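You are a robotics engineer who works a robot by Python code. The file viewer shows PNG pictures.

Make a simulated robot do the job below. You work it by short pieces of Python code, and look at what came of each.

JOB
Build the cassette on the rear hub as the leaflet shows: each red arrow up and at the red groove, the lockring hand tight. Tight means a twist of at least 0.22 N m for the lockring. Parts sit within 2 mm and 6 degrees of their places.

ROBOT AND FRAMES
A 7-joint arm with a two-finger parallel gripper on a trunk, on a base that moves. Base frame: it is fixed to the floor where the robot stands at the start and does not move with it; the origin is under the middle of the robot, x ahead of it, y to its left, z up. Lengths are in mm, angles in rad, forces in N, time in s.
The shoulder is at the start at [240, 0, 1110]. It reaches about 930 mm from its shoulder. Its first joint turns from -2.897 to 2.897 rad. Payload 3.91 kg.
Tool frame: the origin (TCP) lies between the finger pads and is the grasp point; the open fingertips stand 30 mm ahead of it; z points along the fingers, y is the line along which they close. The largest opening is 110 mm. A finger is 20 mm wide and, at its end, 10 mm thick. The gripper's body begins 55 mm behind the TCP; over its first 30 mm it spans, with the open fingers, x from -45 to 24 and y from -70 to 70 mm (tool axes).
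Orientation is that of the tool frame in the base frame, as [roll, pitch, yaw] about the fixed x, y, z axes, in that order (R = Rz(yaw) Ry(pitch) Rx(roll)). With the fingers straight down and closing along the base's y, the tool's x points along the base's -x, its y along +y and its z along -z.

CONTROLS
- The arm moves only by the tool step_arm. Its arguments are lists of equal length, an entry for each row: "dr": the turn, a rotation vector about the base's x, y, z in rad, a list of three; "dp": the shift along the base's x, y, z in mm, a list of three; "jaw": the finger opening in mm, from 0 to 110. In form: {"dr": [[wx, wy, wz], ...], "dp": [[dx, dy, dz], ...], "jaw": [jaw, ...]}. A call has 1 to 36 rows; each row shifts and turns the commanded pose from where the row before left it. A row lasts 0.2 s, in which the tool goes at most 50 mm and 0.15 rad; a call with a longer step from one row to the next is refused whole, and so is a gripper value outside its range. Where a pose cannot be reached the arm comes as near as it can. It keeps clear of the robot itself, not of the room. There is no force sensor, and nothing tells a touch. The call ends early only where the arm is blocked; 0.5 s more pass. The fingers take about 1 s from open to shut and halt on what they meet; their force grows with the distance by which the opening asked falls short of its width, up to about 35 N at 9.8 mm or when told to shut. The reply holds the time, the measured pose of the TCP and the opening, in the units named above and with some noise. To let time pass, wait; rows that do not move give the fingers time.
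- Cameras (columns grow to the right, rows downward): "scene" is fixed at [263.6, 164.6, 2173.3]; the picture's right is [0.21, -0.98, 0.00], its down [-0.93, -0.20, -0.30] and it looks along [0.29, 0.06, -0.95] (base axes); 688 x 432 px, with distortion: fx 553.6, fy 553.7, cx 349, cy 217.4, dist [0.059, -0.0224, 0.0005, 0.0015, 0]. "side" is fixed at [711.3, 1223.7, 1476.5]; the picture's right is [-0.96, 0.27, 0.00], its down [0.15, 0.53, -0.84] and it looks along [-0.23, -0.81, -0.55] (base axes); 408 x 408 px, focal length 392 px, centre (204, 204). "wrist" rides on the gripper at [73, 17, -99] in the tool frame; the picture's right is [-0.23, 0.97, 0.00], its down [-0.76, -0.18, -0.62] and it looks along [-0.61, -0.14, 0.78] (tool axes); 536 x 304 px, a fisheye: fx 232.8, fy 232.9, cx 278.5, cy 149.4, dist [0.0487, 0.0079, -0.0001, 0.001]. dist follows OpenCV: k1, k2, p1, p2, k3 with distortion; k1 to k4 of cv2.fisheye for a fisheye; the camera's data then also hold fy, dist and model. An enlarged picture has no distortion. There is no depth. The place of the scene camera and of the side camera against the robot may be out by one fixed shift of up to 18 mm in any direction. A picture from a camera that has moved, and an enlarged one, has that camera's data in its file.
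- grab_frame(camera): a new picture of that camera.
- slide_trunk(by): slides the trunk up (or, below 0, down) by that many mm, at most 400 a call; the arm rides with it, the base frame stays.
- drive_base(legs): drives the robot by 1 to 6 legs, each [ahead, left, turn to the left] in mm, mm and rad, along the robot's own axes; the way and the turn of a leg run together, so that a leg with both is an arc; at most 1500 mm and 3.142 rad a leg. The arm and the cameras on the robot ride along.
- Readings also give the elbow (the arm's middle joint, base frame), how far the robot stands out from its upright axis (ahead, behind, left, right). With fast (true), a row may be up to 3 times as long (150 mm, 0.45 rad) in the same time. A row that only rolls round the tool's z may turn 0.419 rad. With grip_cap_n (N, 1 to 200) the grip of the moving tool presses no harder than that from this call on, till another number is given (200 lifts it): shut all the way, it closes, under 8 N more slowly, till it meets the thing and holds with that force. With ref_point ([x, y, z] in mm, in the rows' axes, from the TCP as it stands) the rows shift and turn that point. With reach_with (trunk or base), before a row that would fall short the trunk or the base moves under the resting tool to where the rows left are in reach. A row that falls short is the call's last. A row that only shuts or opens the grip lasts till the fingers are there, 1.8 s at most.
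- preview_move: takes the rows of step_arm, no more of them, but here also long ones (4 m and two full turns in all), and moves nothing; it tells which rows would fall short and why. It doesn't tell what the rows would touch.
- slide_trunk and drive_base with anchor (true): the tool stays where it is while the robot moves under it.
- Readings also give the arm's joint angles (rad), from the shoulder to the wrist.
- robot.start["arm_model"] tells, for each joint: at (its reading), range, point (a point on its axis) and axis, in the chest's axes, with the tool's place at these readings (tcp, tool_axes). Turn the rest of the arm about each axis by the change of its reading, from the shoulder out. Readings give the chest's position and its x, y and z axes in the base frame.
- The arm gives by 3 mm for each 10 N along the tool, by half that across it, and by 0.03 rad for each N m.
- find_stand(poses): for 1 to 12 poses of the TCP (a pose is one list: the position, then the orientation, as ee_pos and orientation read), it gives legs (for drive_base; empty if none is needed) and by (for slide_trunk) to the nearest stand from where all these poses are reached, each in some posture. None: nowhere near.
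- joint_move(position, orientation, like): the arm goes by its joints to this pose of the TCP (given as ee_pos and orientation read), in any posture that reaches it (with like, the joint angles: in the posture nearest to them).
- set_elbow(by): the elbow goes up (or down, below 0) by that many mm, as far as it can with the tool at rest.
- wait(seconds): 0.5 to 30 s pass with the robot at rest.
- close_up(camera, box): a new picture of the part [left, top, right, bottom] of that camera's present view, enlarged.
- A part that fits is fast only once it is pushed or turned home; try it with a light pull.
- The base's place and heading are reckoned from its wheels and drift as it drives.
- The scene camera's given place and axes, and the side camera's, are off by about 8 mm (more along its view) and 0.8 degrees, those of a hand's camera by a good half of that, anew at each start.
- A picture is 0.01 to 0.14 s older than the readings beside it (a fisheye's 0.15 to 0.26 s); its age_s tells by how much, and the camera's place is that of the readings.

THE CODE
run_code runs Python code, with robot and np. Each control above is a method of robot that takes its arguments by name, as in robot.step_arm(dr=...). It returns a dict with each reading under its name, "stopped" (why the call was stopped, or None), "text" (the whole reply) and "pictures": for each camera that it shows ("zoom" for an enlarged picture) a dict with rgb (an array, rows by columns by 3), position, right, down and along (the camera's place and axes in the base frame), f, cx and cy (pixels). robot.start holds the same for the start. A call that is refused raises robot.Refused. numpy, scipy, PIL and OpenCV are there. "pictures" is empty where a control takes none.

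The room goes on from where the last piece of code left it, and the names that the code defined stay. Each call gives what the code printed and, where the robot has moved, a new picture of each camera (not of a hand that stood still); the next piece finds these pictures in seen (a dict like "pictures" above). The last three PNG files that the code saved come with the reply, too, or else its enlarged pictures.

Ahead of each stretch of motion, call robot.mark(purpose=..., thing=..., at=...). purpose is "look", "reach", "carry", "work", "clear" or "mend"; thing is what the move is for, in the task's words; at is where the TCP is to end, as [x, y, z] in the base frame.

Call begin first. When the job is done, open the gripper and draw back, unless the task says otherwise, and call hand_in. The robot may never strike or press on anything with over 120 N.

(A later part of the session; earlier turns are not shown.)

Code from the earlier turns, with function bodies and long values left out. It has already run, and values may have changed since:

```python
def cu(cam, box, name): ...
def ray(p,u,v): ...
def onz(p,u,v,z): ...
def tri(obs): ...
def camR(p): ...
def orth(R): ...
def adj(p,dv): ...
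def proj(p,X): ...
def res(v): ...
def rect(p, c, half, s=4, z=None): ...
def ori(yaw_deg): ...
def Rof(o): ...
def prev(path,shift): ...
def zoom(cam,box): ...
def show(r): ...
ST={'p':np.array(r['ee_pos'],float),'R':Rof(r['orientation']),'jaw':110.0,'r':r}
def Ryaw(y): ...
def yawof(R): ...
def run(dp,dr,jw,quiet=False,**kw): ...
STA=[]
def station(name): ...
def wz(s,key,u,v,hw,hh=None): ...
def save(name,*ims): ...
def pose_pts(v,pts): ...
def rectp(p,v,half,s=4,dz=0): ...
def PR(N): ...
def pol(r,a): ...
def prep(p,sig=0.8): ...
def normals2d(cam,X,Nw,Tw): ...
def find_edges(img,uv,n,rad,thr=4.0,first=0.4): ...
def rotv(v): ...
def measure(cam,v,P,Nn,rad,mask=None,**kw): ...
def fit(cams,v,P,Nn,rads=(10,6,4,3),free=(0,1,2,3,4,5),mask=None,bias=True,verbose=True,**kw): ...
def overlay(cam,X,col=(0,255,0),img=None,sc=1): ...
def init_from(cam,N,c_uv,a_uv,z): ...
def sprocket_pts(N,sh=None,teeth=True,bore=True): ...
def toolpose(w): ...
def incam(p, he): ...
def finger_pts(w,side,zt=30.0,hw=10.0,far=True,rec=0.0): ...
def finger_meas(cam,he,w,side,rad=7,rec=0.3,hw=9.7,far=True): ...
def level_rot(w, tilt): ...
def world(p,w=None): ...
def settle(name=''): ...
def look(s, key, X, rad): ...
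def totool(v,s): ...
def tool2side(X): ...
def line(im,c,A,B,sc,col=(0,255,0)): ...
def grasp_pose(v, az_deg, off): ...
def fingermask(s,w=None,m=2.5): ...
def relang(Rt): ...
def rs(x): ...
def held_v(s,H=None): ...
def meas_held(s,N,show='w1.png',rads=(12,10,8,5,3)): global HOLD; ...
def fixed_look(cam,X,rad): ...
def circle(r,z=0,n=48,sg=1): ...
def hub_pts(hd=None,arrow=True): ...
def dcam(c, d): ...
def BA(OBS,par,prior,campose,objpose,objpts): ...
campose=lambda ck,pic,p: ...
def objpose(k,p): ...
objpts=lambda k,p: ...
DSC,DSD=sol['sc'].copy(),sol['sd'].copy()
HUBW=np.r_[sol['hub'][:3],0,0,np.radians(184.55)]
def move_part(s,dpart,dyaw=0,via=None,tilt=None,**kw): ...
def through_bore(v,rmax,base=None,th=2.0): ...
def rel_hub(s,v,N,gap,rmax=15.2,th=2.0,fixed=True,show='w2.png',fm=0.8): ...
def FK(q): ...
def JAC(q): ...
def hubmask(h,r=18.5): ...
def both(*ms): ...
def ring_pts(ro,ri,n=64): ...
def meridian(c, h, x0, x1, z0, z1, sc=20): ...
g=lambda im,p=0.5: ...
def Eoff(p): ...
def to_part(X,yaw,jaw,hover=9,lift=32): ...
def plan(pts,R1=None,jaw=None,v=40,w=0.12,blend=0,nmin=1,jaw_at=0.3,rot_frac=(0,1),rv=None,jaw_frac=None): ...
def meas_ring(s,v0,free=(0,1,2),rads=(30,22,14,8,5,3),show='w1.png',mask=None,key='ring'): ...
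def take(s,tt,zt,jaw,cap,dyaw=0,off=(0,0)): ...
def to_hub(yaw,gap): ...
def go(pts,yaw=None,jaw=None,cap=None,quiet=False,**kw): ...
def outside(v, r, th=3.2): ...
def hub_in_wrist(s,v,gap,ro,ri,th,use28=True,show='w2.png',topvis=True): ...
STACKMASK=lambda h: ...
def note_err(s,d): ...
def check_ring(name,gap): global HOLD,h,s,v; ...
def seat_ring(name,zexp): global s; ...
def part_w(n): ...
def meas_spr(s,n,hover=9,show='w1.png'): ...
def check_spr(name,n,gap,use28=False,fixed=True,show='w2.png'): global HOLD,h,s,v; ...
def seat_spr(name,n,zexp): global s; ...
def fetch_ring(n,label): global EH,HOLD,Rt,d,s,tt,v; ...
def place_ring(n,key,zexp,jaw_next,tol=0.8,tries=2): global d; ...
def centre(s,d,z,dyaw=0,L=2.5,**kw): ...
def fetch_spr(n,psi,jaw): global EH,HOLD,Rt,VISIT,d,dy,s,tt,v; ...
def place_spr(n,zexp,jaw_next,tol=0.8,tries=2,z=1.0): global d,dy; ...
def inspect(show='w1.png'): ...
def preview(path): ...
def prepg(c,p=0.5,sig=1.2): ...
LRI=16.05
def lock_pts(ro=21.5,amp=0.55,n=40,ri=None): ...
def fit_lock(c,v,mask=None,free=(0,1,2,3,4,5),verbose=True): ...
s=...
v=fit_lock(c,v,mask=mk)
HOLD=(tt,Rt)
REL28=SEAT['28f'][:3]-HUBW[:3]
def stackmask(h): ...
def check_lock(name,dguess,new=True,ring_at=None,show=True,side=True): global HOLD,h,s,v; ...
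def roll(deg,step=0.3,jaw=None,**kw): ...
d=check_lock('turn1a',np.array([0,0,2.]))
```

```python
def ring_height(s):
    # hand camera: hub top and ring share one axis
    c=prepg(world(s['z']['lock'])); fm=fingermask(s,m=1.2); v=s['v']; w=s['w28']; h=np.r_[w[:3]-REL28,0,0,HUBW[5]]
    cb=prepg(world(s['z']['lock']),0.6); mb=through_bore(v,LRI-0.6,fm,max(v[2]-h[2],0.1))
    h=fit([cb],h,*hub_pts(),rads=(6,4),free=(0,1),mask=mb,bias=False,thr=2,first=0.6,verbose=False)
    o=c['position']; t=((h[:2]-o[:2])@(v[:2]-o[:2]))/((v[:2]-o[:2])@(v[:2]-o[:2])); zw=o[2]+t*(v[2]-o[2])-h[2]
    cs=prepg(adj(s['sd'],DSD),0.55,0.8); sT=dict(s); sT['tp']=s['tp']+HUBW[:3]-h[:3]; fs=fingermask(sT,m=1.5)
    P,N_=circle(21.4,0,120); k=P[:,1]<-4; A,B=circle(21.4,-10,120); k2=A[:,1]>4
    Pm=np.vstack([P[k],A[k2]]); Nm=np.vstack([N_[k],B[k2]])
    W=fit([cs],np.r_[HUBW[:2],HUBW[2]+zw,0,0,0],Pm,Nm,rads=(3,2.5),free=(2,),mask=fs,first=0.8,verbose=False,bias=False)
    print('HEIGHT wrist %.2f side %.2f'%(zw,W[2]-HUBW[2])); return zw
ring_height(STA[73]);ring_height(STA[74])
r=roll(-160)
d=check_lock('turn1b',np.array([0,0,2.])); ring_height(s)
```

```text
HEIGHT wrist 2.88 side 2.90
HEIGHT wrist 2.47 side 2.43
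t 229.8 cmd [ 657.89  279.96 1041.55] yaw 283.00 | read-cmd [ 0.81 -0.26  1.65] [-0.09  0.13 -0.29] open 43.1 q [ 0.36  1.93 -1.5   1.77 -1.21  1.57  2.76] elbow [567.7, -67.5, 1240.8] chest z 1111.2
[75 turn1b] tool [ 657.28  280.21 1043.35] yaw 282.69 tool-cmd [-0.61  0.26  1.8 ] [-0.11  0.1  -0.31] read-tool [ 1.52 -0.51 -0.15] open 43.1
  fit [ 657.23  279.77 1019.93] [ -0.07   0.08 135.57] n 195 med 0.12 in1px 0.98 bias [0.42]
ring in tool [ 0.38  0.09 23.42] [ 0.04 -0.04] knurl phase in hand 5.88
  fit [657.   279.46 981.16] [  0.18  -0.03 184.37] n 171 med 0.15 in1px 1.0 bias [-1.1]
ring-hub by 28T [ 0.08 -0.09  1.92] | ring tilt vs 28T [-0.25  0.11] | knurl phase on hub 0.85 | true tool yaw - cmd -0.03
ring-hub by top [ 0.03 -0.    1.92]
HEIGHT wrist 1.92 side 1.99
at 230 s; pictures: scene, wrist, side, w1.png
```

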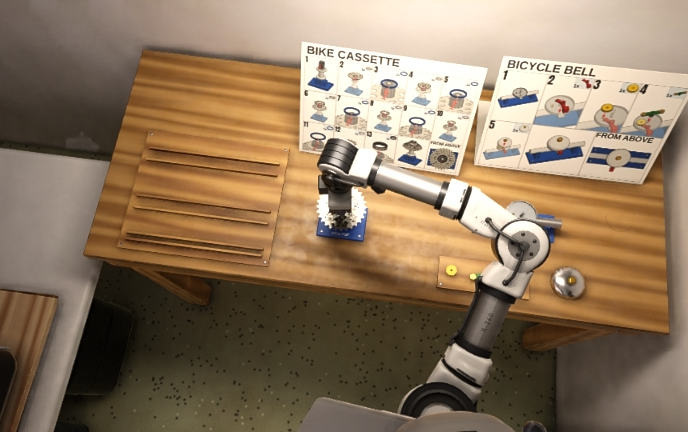

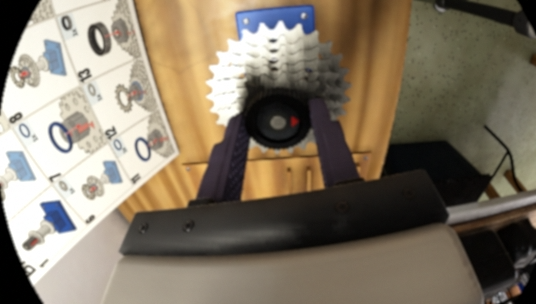

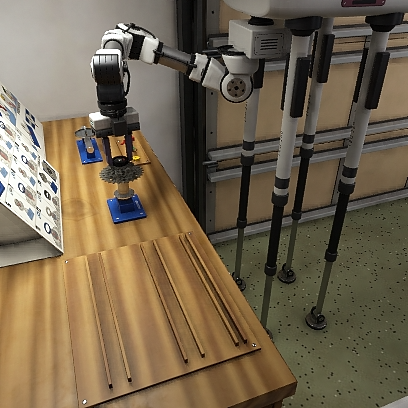

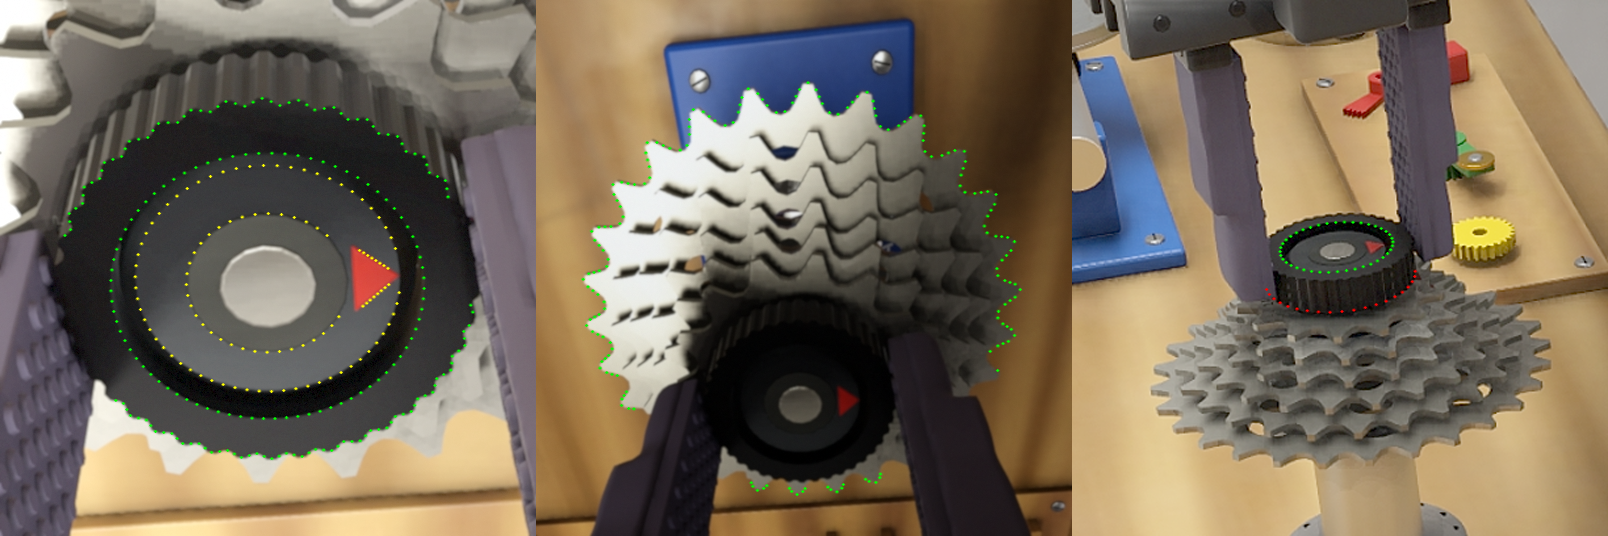

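```python
def roll(deg,step=0.35,dz=0,**kw):
    a=np.radians(deg); n=1
    while True:
        k=np.arange(n)+0.5; wt=np.minimum(1,np.minimum(k,n-k)/min(2.0,n/2)); wt/=wt.sum()
        if wt.max()*abs(a)<=step: break
        n+=1
    dp=np.zeros((n,3)); dp[0,2]=dz
    return run(dp,wt[:,None]*np.array([0,0,a]),np.full(n,ST['jaw']),**kw)
def stroke(dz,deg=320,cap=18,back=320):
    run([[0,0,0]],[[0,0,0]],[52],quiet=True)
    r=roll(back,step=0.41,dz=dz,quiet=True)
    if r['stopped']: return r
    r=run([[0,0,0]],[[0,0,0]],[0],grip_cap_n=cap)
    if not 42<r['opening']<44: print('odd grip'); return r
    return roll(-deg)
robot.mark(purpose='work',thing='lockring',at=(ST['p']-[0,0,1.6]).round().tolist())
r=stroke(-1.6)
HOLD=(np.array([0.3,0.05,23.2]),HOLD[1])
d=check_lock('turn2',np.array([0,0,1.])); ring_height(s)
```

```text
t 235.7 cmd [ 657.89  279.96 1039.95] yaw 243.00 | read-cmd [ 0.71 -0.66  2.05] [-0.22  0.07  0.06] open 42.0 q [ 0.33  1.72 -1.34  1.77 -1.38  1.76 -2.77] elbow [586.6, -67.4, 1172.8] chest z 1111.5
odd grip
[76 turn2] tool [ 657.07  280.83 1043.24] yaw 243.08 tool-cmd [-0.82  0.87  3.3 ] [-0.17  0.11  0.08] read-tool [ 1.53 -1.53 -1.24] open 42.2
  fit [ 657.1   281.05 1020.35] [-0.02 -0.04 99.47] n 192 med 0.13 in1px 0.97 bias [0.62]
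ring in tool [-0.3   0.07 22.89] [ 0.06 -0.2 ] knurl phase in hand 0.40
  fit [656.81 280.54 981.92] [  0.13  -0.09 184.36] n 174 med 0.17 in1px 0.96 bias [-1.08]
ring-hub by 28T [0.14 0.11 1.58] | ring tilt vs 28T [-0.14  0.05] | knurl phase on hub 0.77 | true tool yaw - cmd 0.37
ring-hub by top [0.16 0.19 1.58]
HEIGHT wrist 1.96 side 1.99
at 236 s; pictures: scene, wrist, side, w1.png
```

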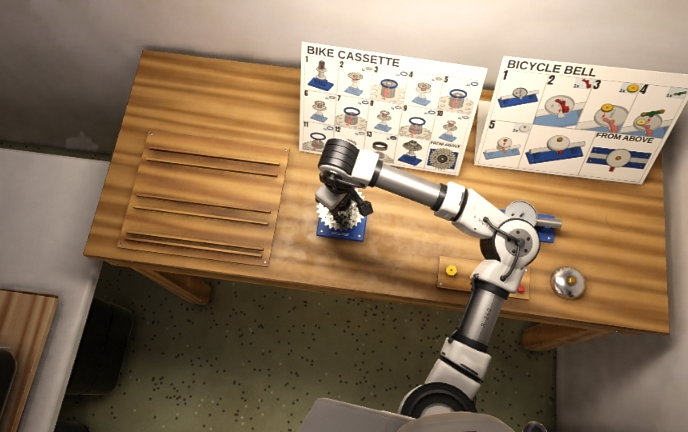

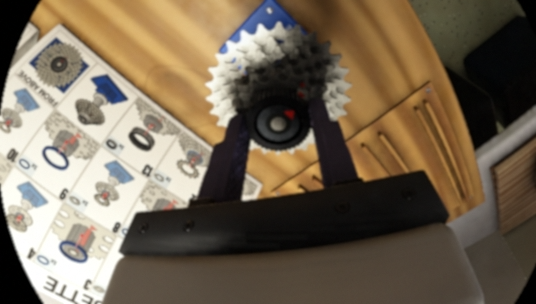

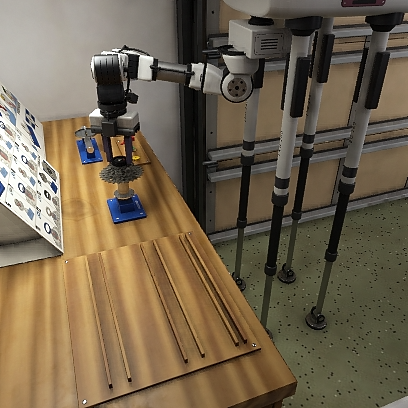

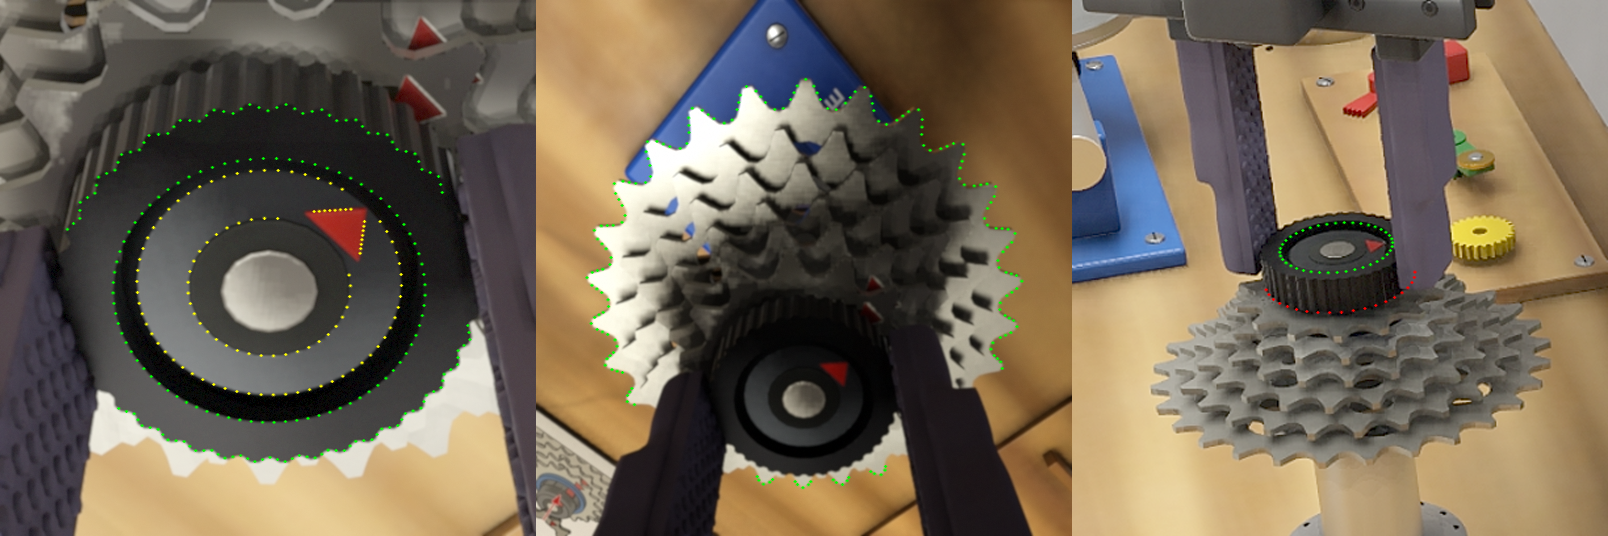

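```python
def stroke(dz,deg=320,cap=18,back=320):
    run([[0,0,0]],[[0,0,0]],[52],quiet=True)
    r=roll(back,step=0.41,dz=dz,quiet=True)
    if r['stopped']: return r
    r=run([[0,0,0]],[[0,0,0]],[0],grip_cap_n=cap)
    if not 40.5<r['opening']<44: print('odd grip'); return r
    return roll(-deg,dz=-0.5)
r=roll(-320,dz=-0.5)
d=check_lock('turn2b',np.array([0,0,1.])); ring_height(s)
```

```text
t 240.2 cmd [ 657.89  279.96 1039.45] yaw 283.00 | read-cmd [ 0.81 -0.46  1.75] [-0.1  -0.06 -0.35] open 42.4 q [ 0.36  1.97 -1.54  1.77 -1.18  1.52  2.75] elbow [562.0, -68.9, 1252.4] chest z 1110.8
[77 turn2b] tool [ 656.81  281.14 1040.1 ] yaw 282.78 tool-cmd [-1.08  1.19  0.65] [-0.15 -0.05 -0.22] read-tool [ 1.89 -1.64  1.1 ] open 42.4
  fit [ 656.78  281.03 1017.35] [ -0.09  -0.03 140.01] n 191 med 0.14 in1px 0.93 bias [0.41]
ring in tool [ 0.04  0.06 22.75] [-0.   -0.06] knurl phase in hand 1.23
  fit [656.56 280.63 979.61] [  0.12  -0.08 184.4 ] n 173 med 0.16 in1px 1.0 bias [-1.12]
ring-hub by 28T [ 0.07 -0.    0.89] | ring tilt vs 28T [-0.21  0.05] | knurl phase on hub 5.27 | true tool yaw - cmd 0.04
ring-hub by top [0.02 0.09 0.89]
HEIGHT wrist 1.03 side 1.08
at 241 s; pictures: scene, wrist, side, w1.png
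```

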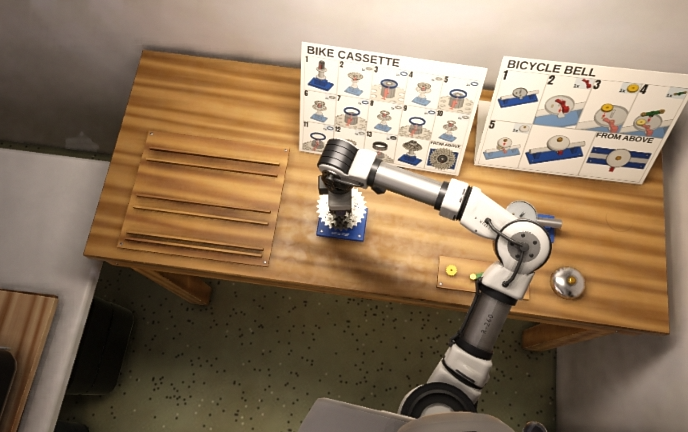

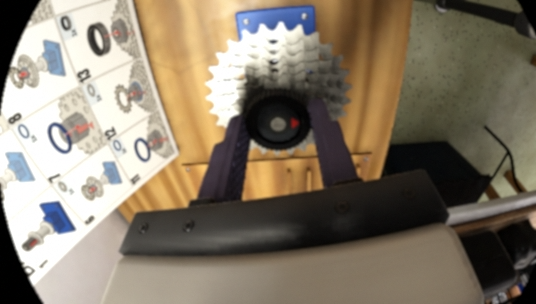

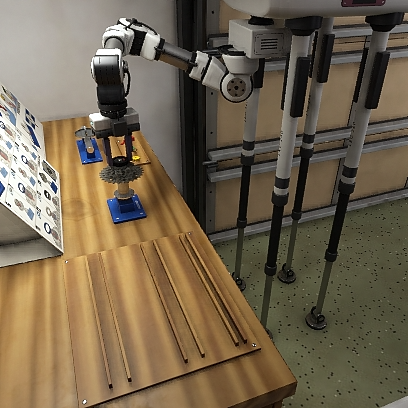

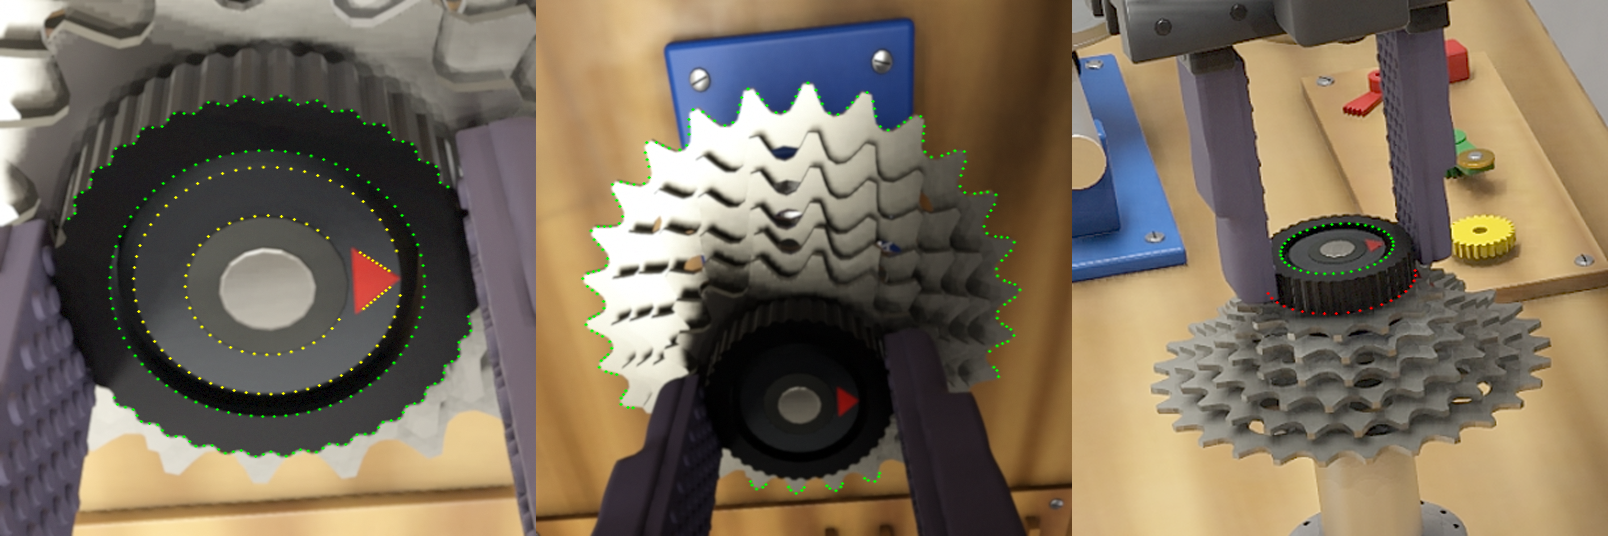

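```python
r=stroke(-0.3)
d=check_lock('turn3',np.array([0,0,0.])); ring_height(s)
```

```text
t 246.2 cmd [ 657.89  279.96 1039.15] yaw 243.00 | read-cmd [ 0.81 -0.76  2.35] [0.12 0.23 0.17] open 42.8 q [ 0.34  1.74 -1.36  1.77 -1.36  1.74 -2.78] elbow [584.5, -69.8, 1178.4] chest z 1109.5
t 250.2 cmd [ 657.89  279.96 1038.65] yaw 283.00 | read-cmd [0.91 0.24 0.75] [-0.23 -0.02 -0.29] open 42.8 q [ 0.36  1.95 -1.52  1.77 -1.19  1.54  2.75] elbow [564.5, -68.2, 1239.6] chest z 1109.3
[78 turn3] tool [ 657.65  280.2  1040.14] yaw 282.74 tool-cmd [-0.24  0.24  1.49] [-0.35 -0.03 -0.26] read-tool [ 1.25 -0.1  -0.74] open 42.8
  fit [ 657.53  280.29 1017.17] [ -0.06  -0.1  143.05] n 197 med 0.13 in1px 0.93 bias [0.49]
ring in tool [-0.25  0.07 22.97] [ 0.13 -0.27] knurl phase in hand 4.32
  fit [657.37 279.82 980.42] [  0.12  -0.14 184.38] n 169 med 0.15 in1px 1.0 bias [-1.15]
ring-hub by 28T [ 0.02  0.07 -0.1 ] | ring tilt vs 28T [-0.18  0.04] | knurl phase on hub 8.33 | true tool yaw - cmd 0.01
ring-hub by top [ 0.02  0.09 -0.1 ]
HEIGHT wrist 0.04 side 0.05
at 251 s; pictures: scene, wrist, side, w1.png
```

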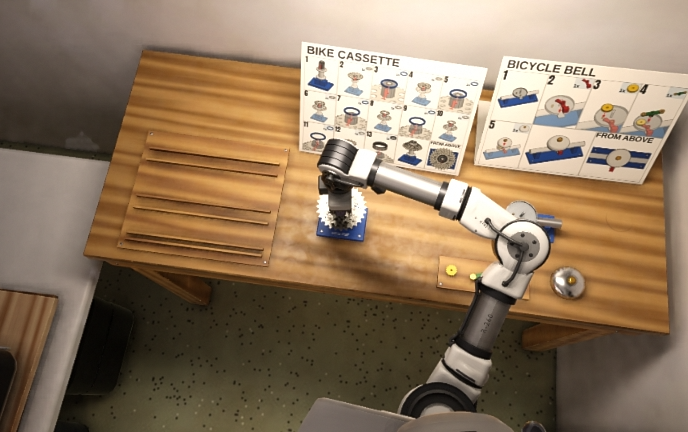

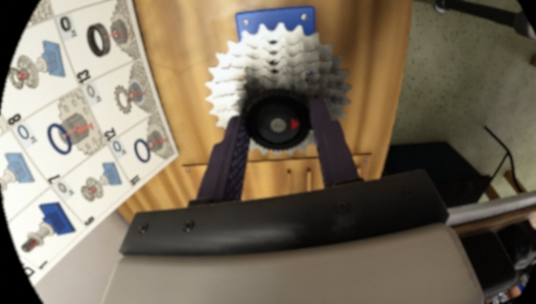

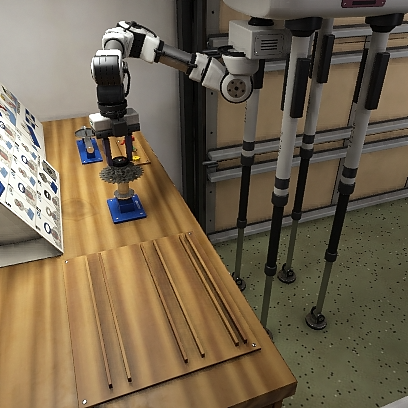

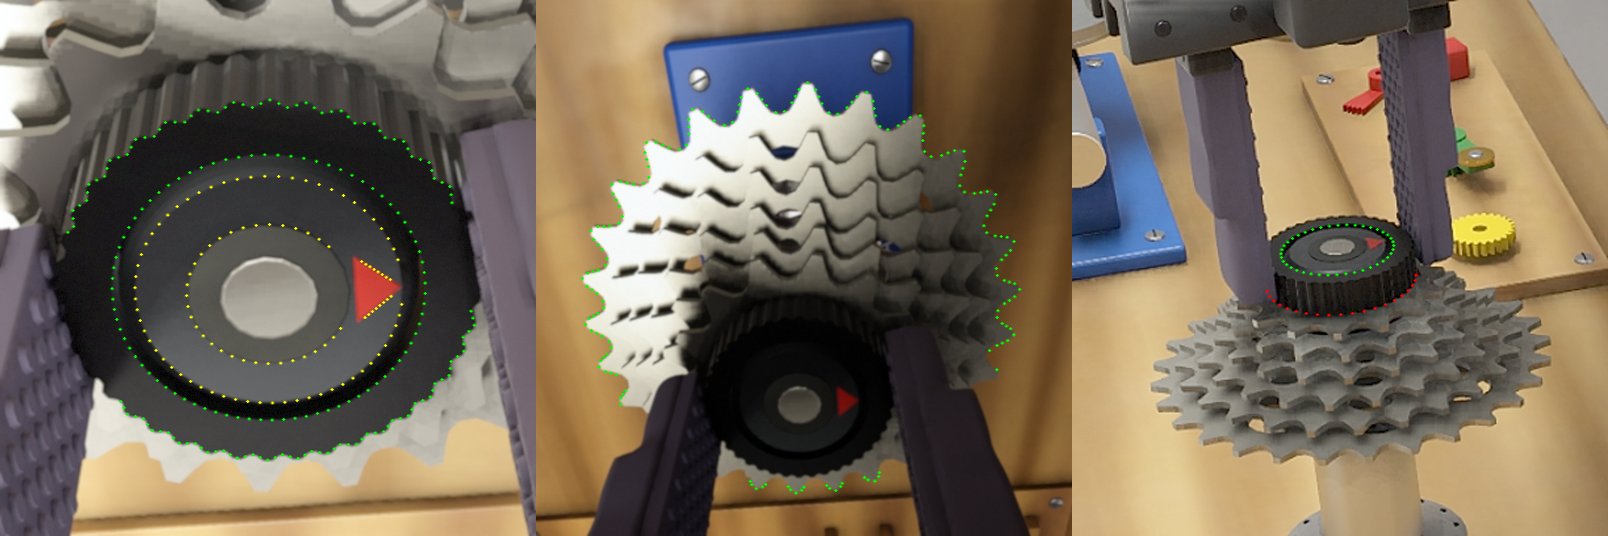

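```python
r=stroke(-0.45)
d=check_lock('turn4',np.array([0,0,-1.])); ring_height(s)
```

```text
t 256.0 cmd [ 657.89  279.96 1038.2 ] yaw 243.00 | read-cmd [-1.79  0.64  2.5 ] [ 0.22  0.31 -0.11] open 43.2 q [ 0.34  1.74 -1.36  1.77 -1.36  1.74 -2.78] elbow [585.7, -68.6, 1174.2] chest z 1111.6
t 260.1 cmd [ 657.89  279.96 1037.7 ] yaw 283.00 | read-cmd [ 0.91 -0.66  2.2 ] [-0.29 -0.03 -0.18] open 43.2 q [ 0.36  1.95 -1.53  1.77 -1.2   1.54  2.75] elbow [565.8, -68.9, 1245.8] chest z 1112.0
[79 turn4] tool [ 657.93  280.62 1039.03] yaw 282.76 tool-cmd [0.04 0.66 1.33] [-0.28  0.02 -0.24] read-tool [ 0.87 -1.32  0.87] open 43.2
  fit [ 657.79  280.88 1016.12] [ -0.06  -0.03 147.09] n 195 med 0.13 in1px 0.98 bias [0.48]
ring in tool [-0.39  0.05 22.9 ] [ 0.1  -0.21] knurl phase in hand 8.33
  fit [657.6  280.43 980.39] [  0.15  -0.04 184.35] n 168 med 0.16 in1px 1.0 bias [-1.09]
ring-hub by 28T [ 0.04  0.04 -1.12] | ring tilt vs 28T [-0.2  0. ] | knurl phase on hub 3.40 | true tool yaw - cmd 0.07
ring-hub by top [ 0.01  0.14 -1.12]
HEIGHT wrist -0.90 side -0.90
at 261 s; pictures: scene, wrist, side, w1.png
```

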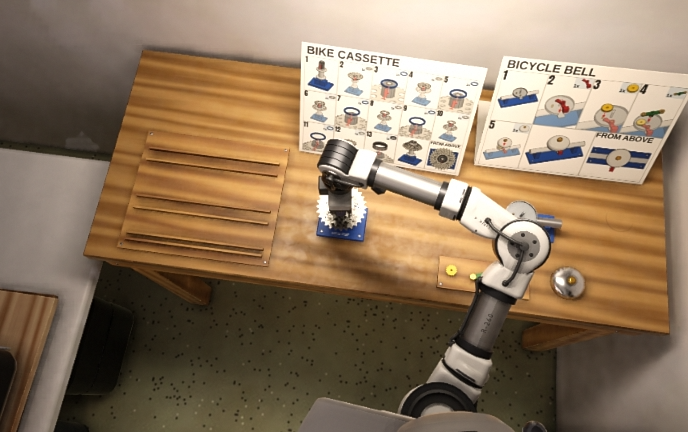

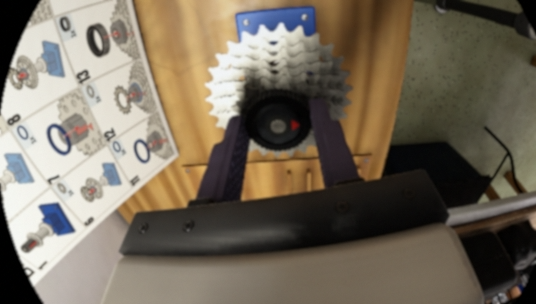

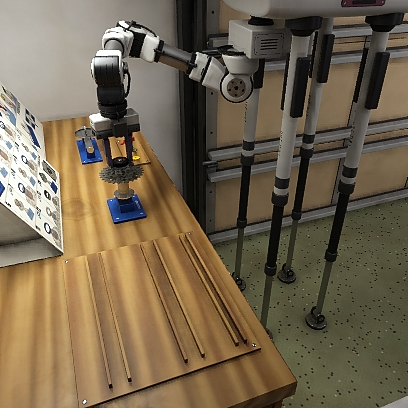

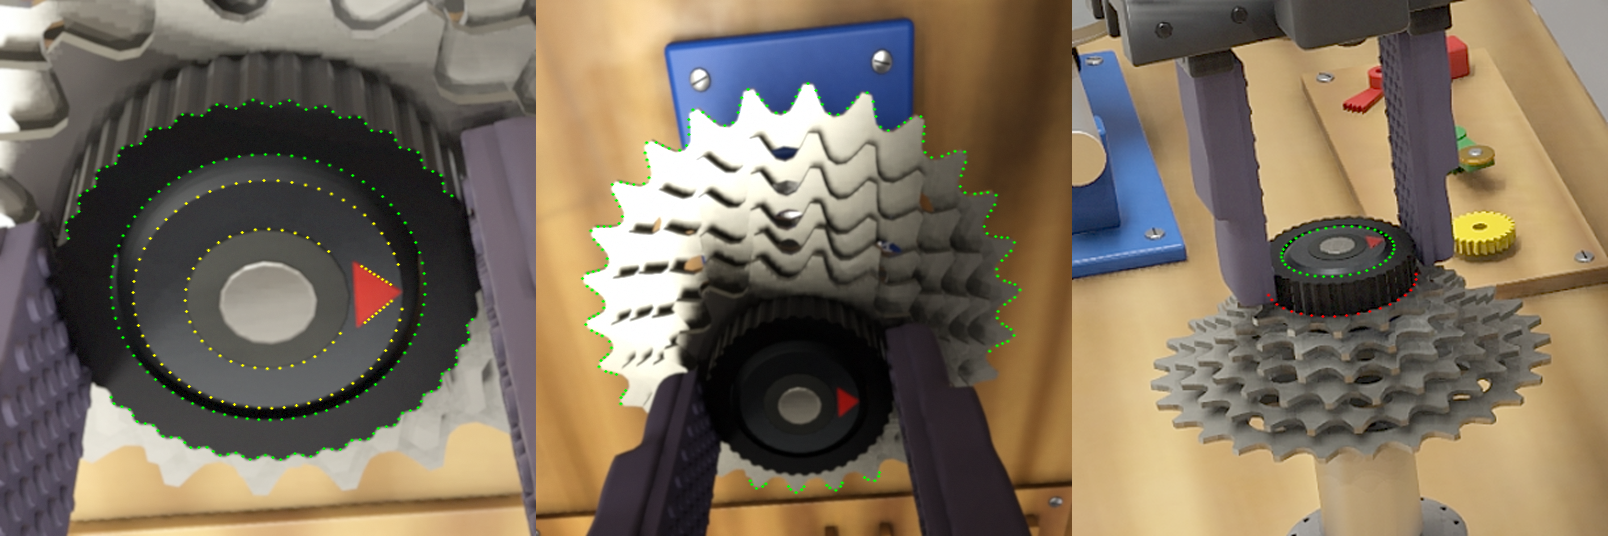

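```python
r=stroke(-0.3,deg=200)
d=check_lock('turn5a',np.array([0,0,-1.5])); ring_height(s)
```

```text
t 266.0 cmd [ 657.89  279.96 1037.4 ] yaw 243.00 | read-cmd [ 0.01 -0.36  2.8 ] [ 0.09  0.18 -0.11] open 42.3 q [ 0.33  1.73 -1.36  1.77 -1.37  1.74 -2.78] elbow [586.0, -68.4, 1174.5] chest z 1111.8
t 268.8 cmd [ 657.89  279.96 1036.9 ] yaw 43.00 | read-cmd [-0.49 -0.36  2.8 ] [ 0.09 -0.39  0.54] open 42.3 q [ 0.36  1.89 -1.48  1.78 -1.25  1.58  0.67] elbow [569.7, -72.4, 1225.7] chest z 1110.4
[80 turn5a] tool [ 656.29  281.07 1039.22] yaw 43.50 tool-cmd [-1.6   1.12  2.32] [ 0.2  -0.49  0.5 ] read-tool [ 1.11 -1.47  0.48] open 42.3
  fit [ 657.2   281.64 1016.46] [  0.07  -0.   275.46] n 183 med 0.18 in1px 0.93 bias [0.47]
ring in tool [ 0.86  0.14 22.77] [ 0.23 -0.44] knurl phase in hand 6.95
  fit [656.95 281.23 980.89] [ -0.01   0.03 184.42] n 175 med 0.15 in1px 1.0 bias [-1.07]
ring-hub by 28T [ 0.1   0.01 -1.29] | ring tilt vs 28T [ 0.07 -0.03] | knurl phase on hub 5.69 | true tool yaw - cmd 0.74
ring-hub by top [ 0.09  0.03 -1.29]
HEIGHT wrist -1.43 side -1.48
at 269 s; pictures: scene, wrist, side, w1.png
```

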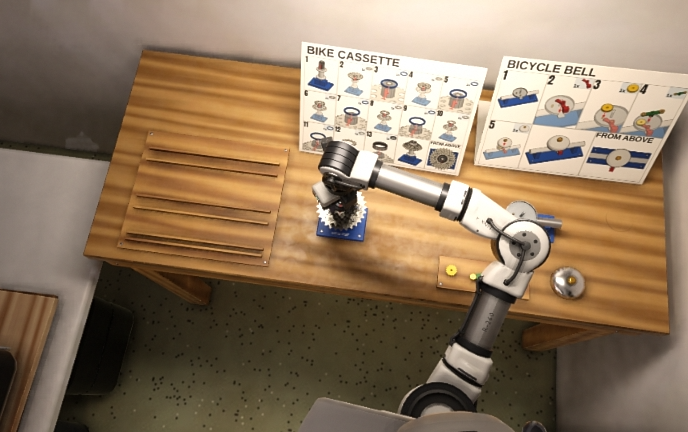

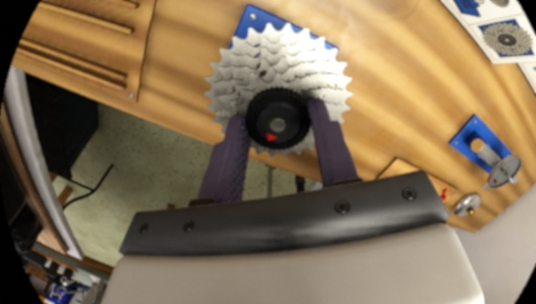

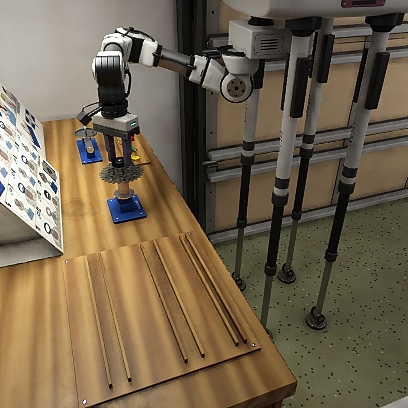

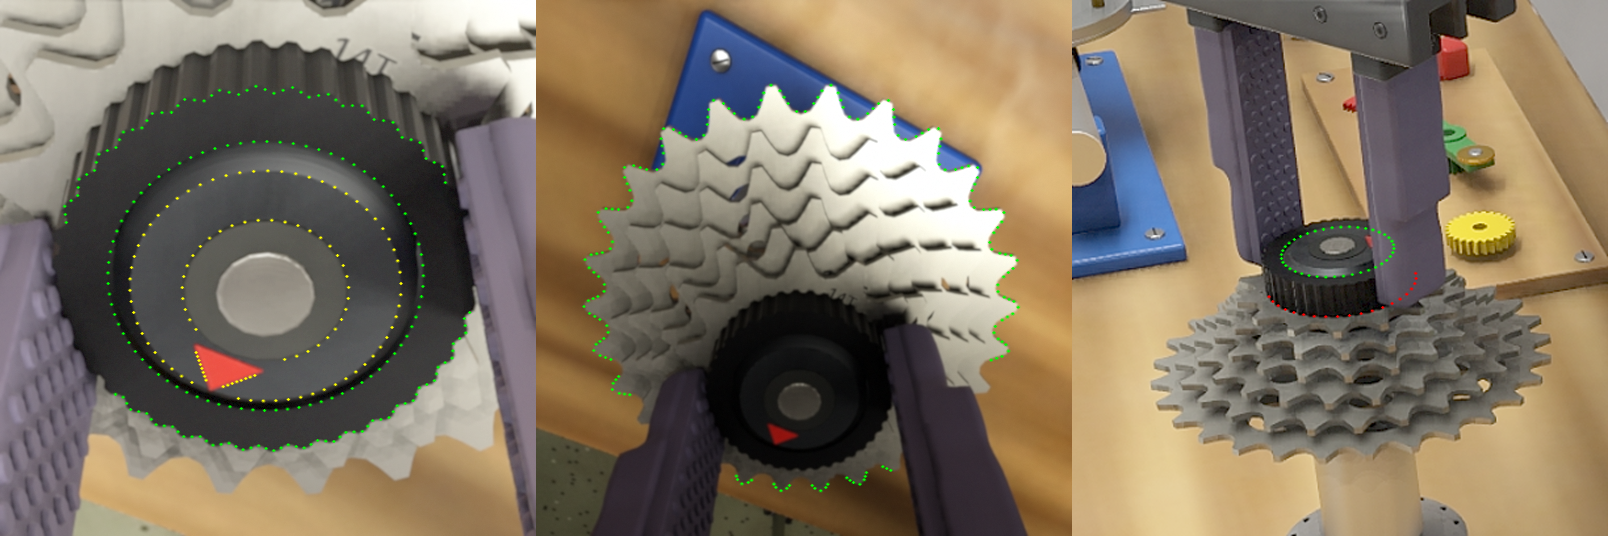

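```python
r=roll(-12,step=0.05)
d=check_lock('tight',np.array([0,0,-1.5])); ring_height(s)
```

```text
t 270.9 cmd [ 657.89  279.96 1036.9 ] yaw 31.00 | read-cmd [-0.39 -0.16  1.3 ] [ 0.12 -0.13  0.8 ] open 42.7 q [ 0.36  1.91 -1.5   1.78 -1.23  1.57  0.86] elbow [569.5, -74.6, 1231.6] chest z 1110.5
[81 tight] tool [ 656.1   279.17 1038.19] yaw 31.76 tool-cmd [-1.79 -0.78  1.29] [-0.   -0.01  0.76] read-tool [1.4  0.63 0.01] open 42.7
  fit [ 656.98  279.56 1015.55] [ -0.04   0.03 268.03] n 181 med 0.17 in1px 0.9 bias [0.45]
ring in tool [ 0.95  0.13 22.64] [-0.01 -0.05] knurl phase in hand 2.27
  fit [656.7  279.13 980.07] [ -0.05   0.09 184.38] n 175 med 0.16 in1px 0.99 bias [-1.17]
ring-hub by 28T [ 0.13  0.02 -1.37] | ring tilt vs 28T [ 0.01 -0.06] | knurl phase on hub 7.31 | true tool yaw - cmd 1.04
ring-hub by top [ 0.04 -0.02 -1.37]
HEIGHT wrist -1.41 side -1.53
at 271 s; pictures: scene, wrist, side, w1.png
```

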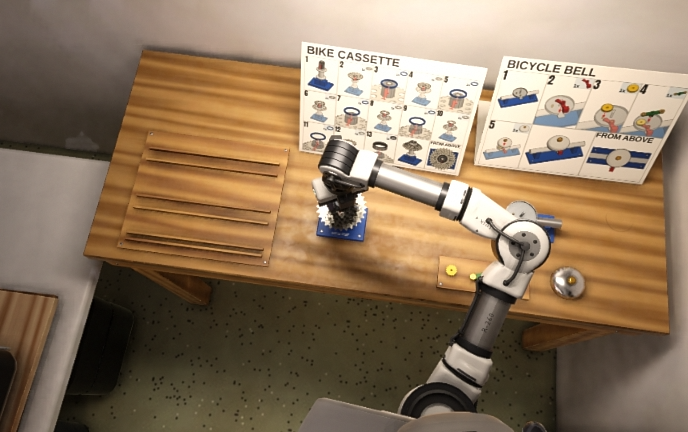

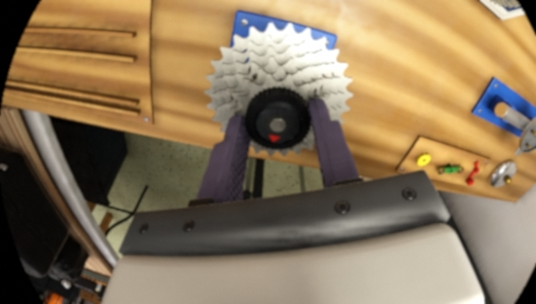

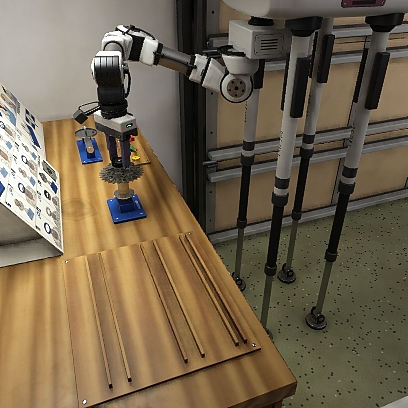

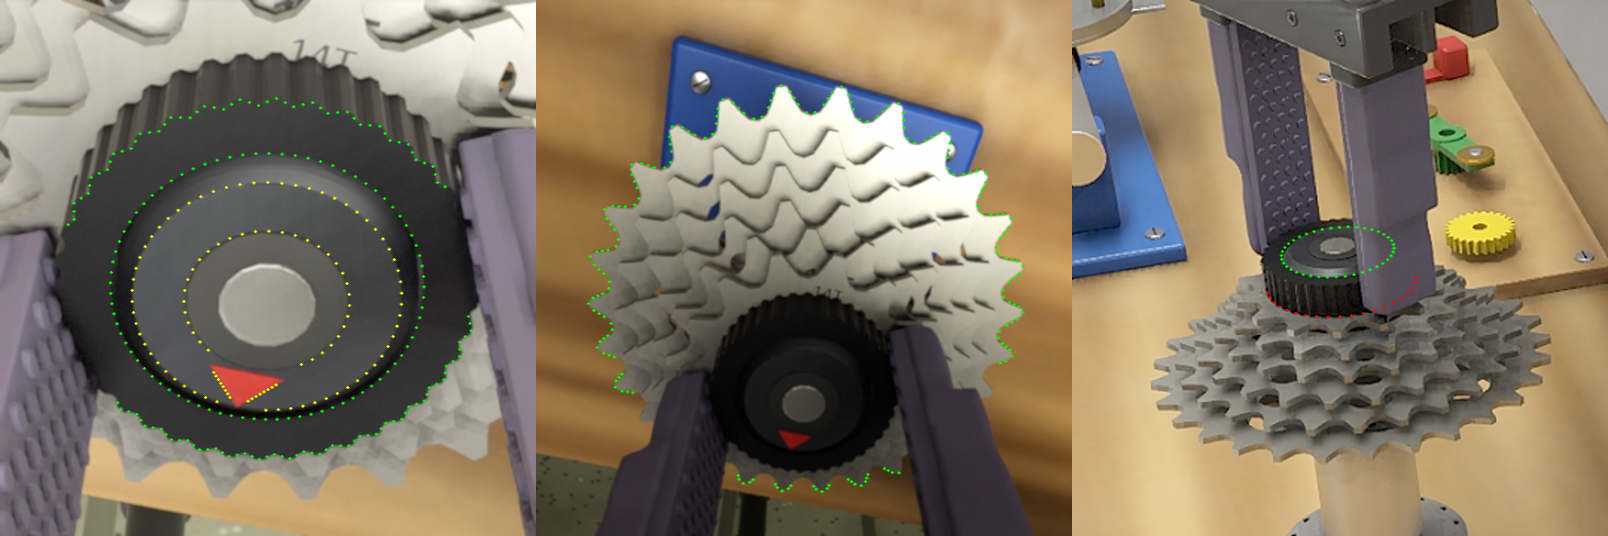

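```python
robot.mark(purpose='clear',thing='lockring',at=[600,250,1130])
vring=v.copy()
r=run([[0,0,0]],[[0,0,0]],[70],grip_cap_n=200)
d=check_lock('released lock',np.array([0,0,-1.5]),ring_at=vring); ring_height(s)
```

```text
t 272.1 cmd [ 657.89  279.96 1036.9 ] yaw 31.00 | read-cmd [ 1.71 -0.26  1.6 ] [ 0.06 -0.03  0.17] open 69.5 q [ 0.36  1.91 -1.5   1.77 -1.23  1.57  0.87] elbow [569.6, -68.2, 1233.4] chest z 1110.5
[82 released lock] tool [ 657.44  280.37 1037.94] yaw 31.23 tool-cmd [-0.45  0.41  1.05] [ 0.01 -0.04  0.23] read-tool [ 2.06 -0.67  0.56] open 69.5
  fit [ 657.2   280.56 1015.16] [ -0.01  -0.03 268.03] n 224 med 0.19 in1px 0.9 bias [0.5]
ring in tool [-0.11 -0.29 22.79] [-0.02 -0.03] knurl phase in hand 2.81
  fit [656.98 280.11 979.7 ] [ -0.08   0.   184.42] n 174 med 0.17 in1px 1.0 bias [-1.08]
ring-hub by 28T [ 0.07  0.05 -1.39] | ring tilt vs 28T [ 0.07 -0.03] | knurl phase on hub 7.27 | true tool yaw - cmd 0.46
ring-hub by top [ 0.02 -0.03 -1.39]
HEIGHT wrist -1.41 side -1.42
at 273 s; pictures: scene, wrist, side, w1.png
```

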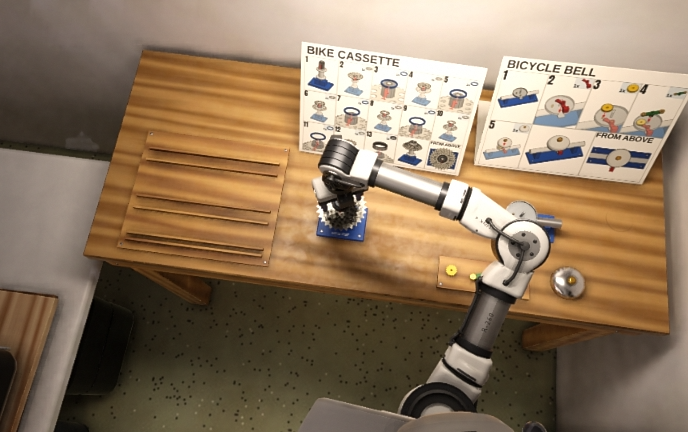

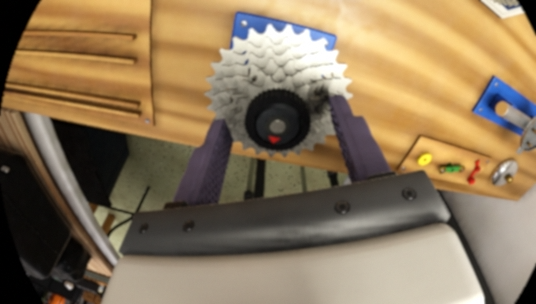

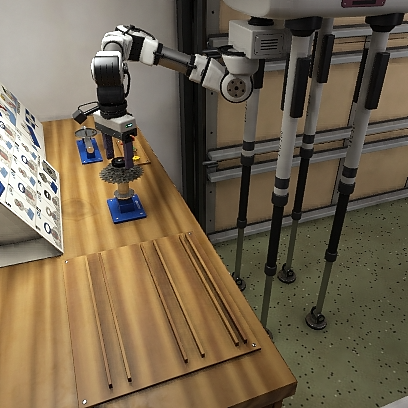

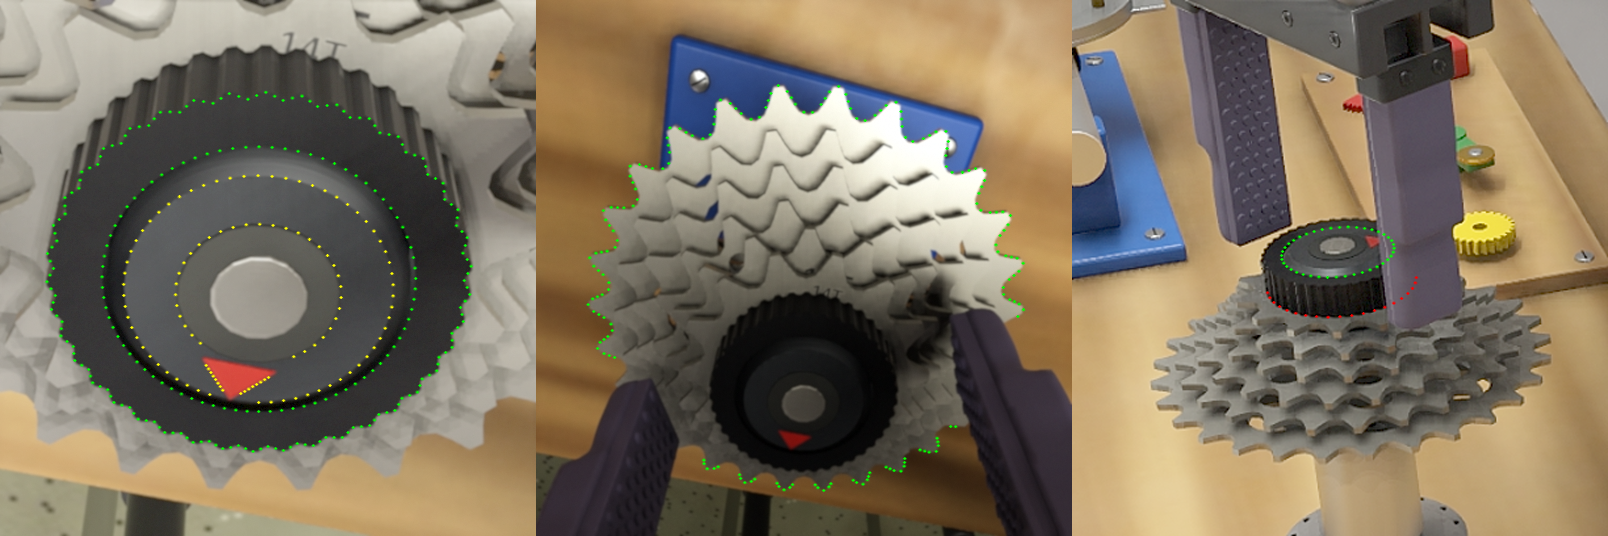

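```python
robot.mark(purpose='work',thing='lockring',at=ST['p'].round().tolist())
r=run([[0,0,0]],[[0,0,0]],[0],grip_cap_n=26)
r=roll(-15,step=0.06)
d=check_lock('tight2',np.array([0,0,-1.5])); ring_height(s)
```

```text
t 274.8 cmd [ 657.89  279.96 1036.9 ] yaw 31.00 | read-cmd [1.41 0.04 1.5 ] [0.16 0.03 0.17] open 42.4 q [ 0.36  1.91 -1.5   1.77 -1.23  1.57  0.87] elbow [569.6, -68.2, 1233.4] chest z 1110.5
t 276.6 cmd [ 657.89  279.96 1036.9 ] yaw 16.00 | read-cmd [ 0.31 -0.46  0.9 ] [ 0.2  -0.36  0.16] open 42.7 q [ 0.36  1.94 -1.52  1.78 -1.2   1.53  1.13] elbow [563.8, -71.6, 1242.6] chest z 1110.5
[83 tight2] tool [ 657.18  279.57 1038.26] yaw 16.17 tool-cmd [-0.71 -0.38  1.37] [ 0.23 -0.4   0.17] read-tool [ 1.02 -0.17 -0.46] open 42.6
  fit [ 657.77  279.68 1015.52] [  0.01   0.18 258.71] n 174 med 0.18 in1px 0.97 bias [0.39]
ring in tool [ 0.42  0.11 22.75] [-0.05 -0.62] knurl phase in hand 8.54
  fit [657.52 279.32 980.06] [  0.08   0.08 184.38] n 174 med 0.11 in1px 1.0 bias [-1.15]
ring-hub by 28T [ 0.1  -0.05 -1.4 ] | ring tilt vs 28T [-0.07  0.1 ] | knurl phase on hub 6.99 | true tool yaw - cmd 0.45
ring-hub by top [ 0.01 -0.02 -1.4 ]
HEIGHT wrist -1.42 side -1.51
at 277 s; pictures: scene, wrist, side, w1.png
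```

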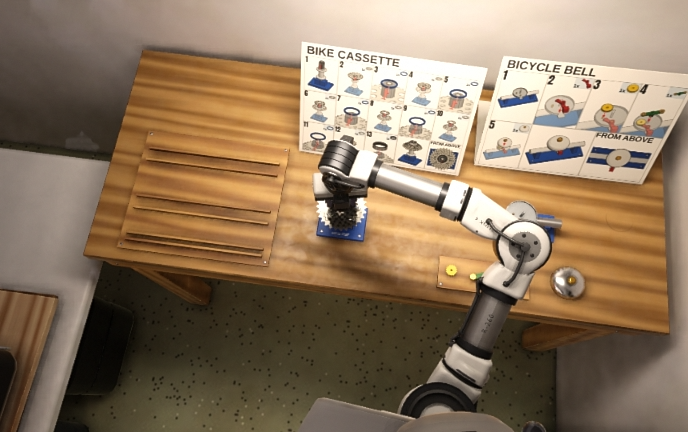

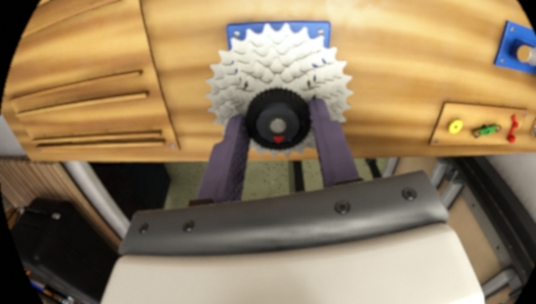

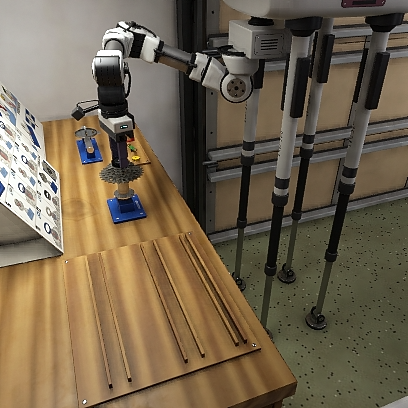

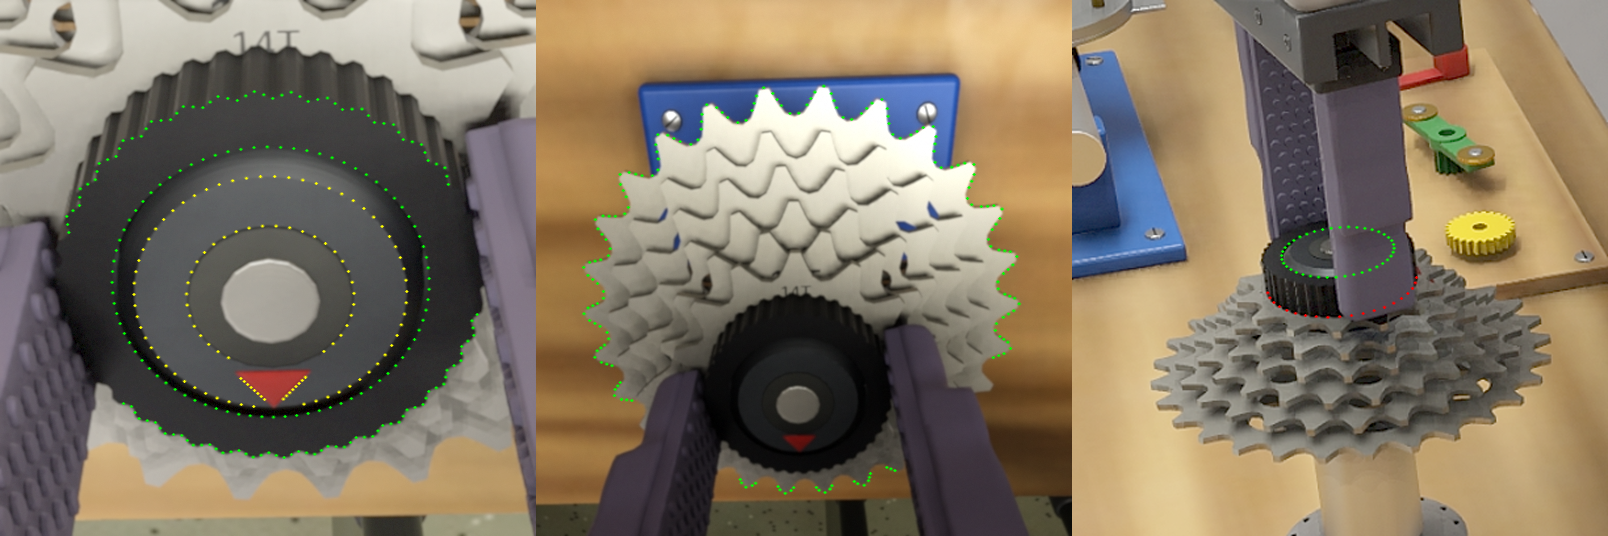

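```python
for i in range(79,84): print(i,STA[i]['r']['joint angles'],STA[i]['r']['opening'])
r=roll(-12,step=0.06)
d=check_lock('tight3',np.array([0,0,-1.5])); ring_height(s); print(s['r']['joint angles'])
```

```text
79 [0.358, 1.948, -1.531, 1.773, -1.196, 1.538, 2.751] 43.2
80 [0.361, 1.89, -1.482, 1.784, -1.248, 1.583, 0.67] 42.3
81 [0.36, 1.911, -1.501, 1.777, -1.225, 1.567, 0.864] 42.7
82 [0.36, 1.911, -1.501, 1.773, -1.225, 1.566, 0.871] 69.5
83 [0.365, 1.943, -1.524, 1.782, -1.204, 1.534, 1.127] 42.6
t 278.4 cmd [ 657.89  279.96 1036.9 ] yaw 4.00 | read-cmd [ 0.21 -0.46  0.8 ] [ 0.05 -0.17  1.1 ] open 42.1 q [ 0.36  1.9  -1.49  1.78 -1.24  1.58  1.33] elbow [570.1, -71.5, 1227.8] chest z 1111.9
[84 tight3] tool [ 656.03  280.4  1038.39] yaw 5.08 tool-cmd [-1.86  0.45  1.49] [ 0.22 -0.05  1.08] read-tool [ 1.97 -0.9  -0.69] open 42.1
  fit [ 656.68  280.43 1015.62] [  0.18   0.24 248.5 ] n 174 med 0.17 in1px 0.98 bias [0.41]
ring in tool [ 0.63  0.11 22.77] [-0.01 -0.29] knurl phase in hand 0.42
  fit [656.43 280.16 980.25] [  0.25   0.17 184.33] n 174 med 0.16 in1px 1.0 bias [-1.14]
ring-hub by 28T [ 0.1  -0.13 -1.49] | ring tilt vs 28T [-0.07  0.07] | knurl phase on hub 5.83 | true tool yaw - cmd 1.40
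ring-hub by top [-0.04 -0.01 -1.49]
HEIGHT wrist -1.43 side -1.46
[0.36, 1.897, -1.492, 1.778, -1.237, 1.576, 1.333]
at 279 s; pictures: scene, wrist, side, w1.png
```

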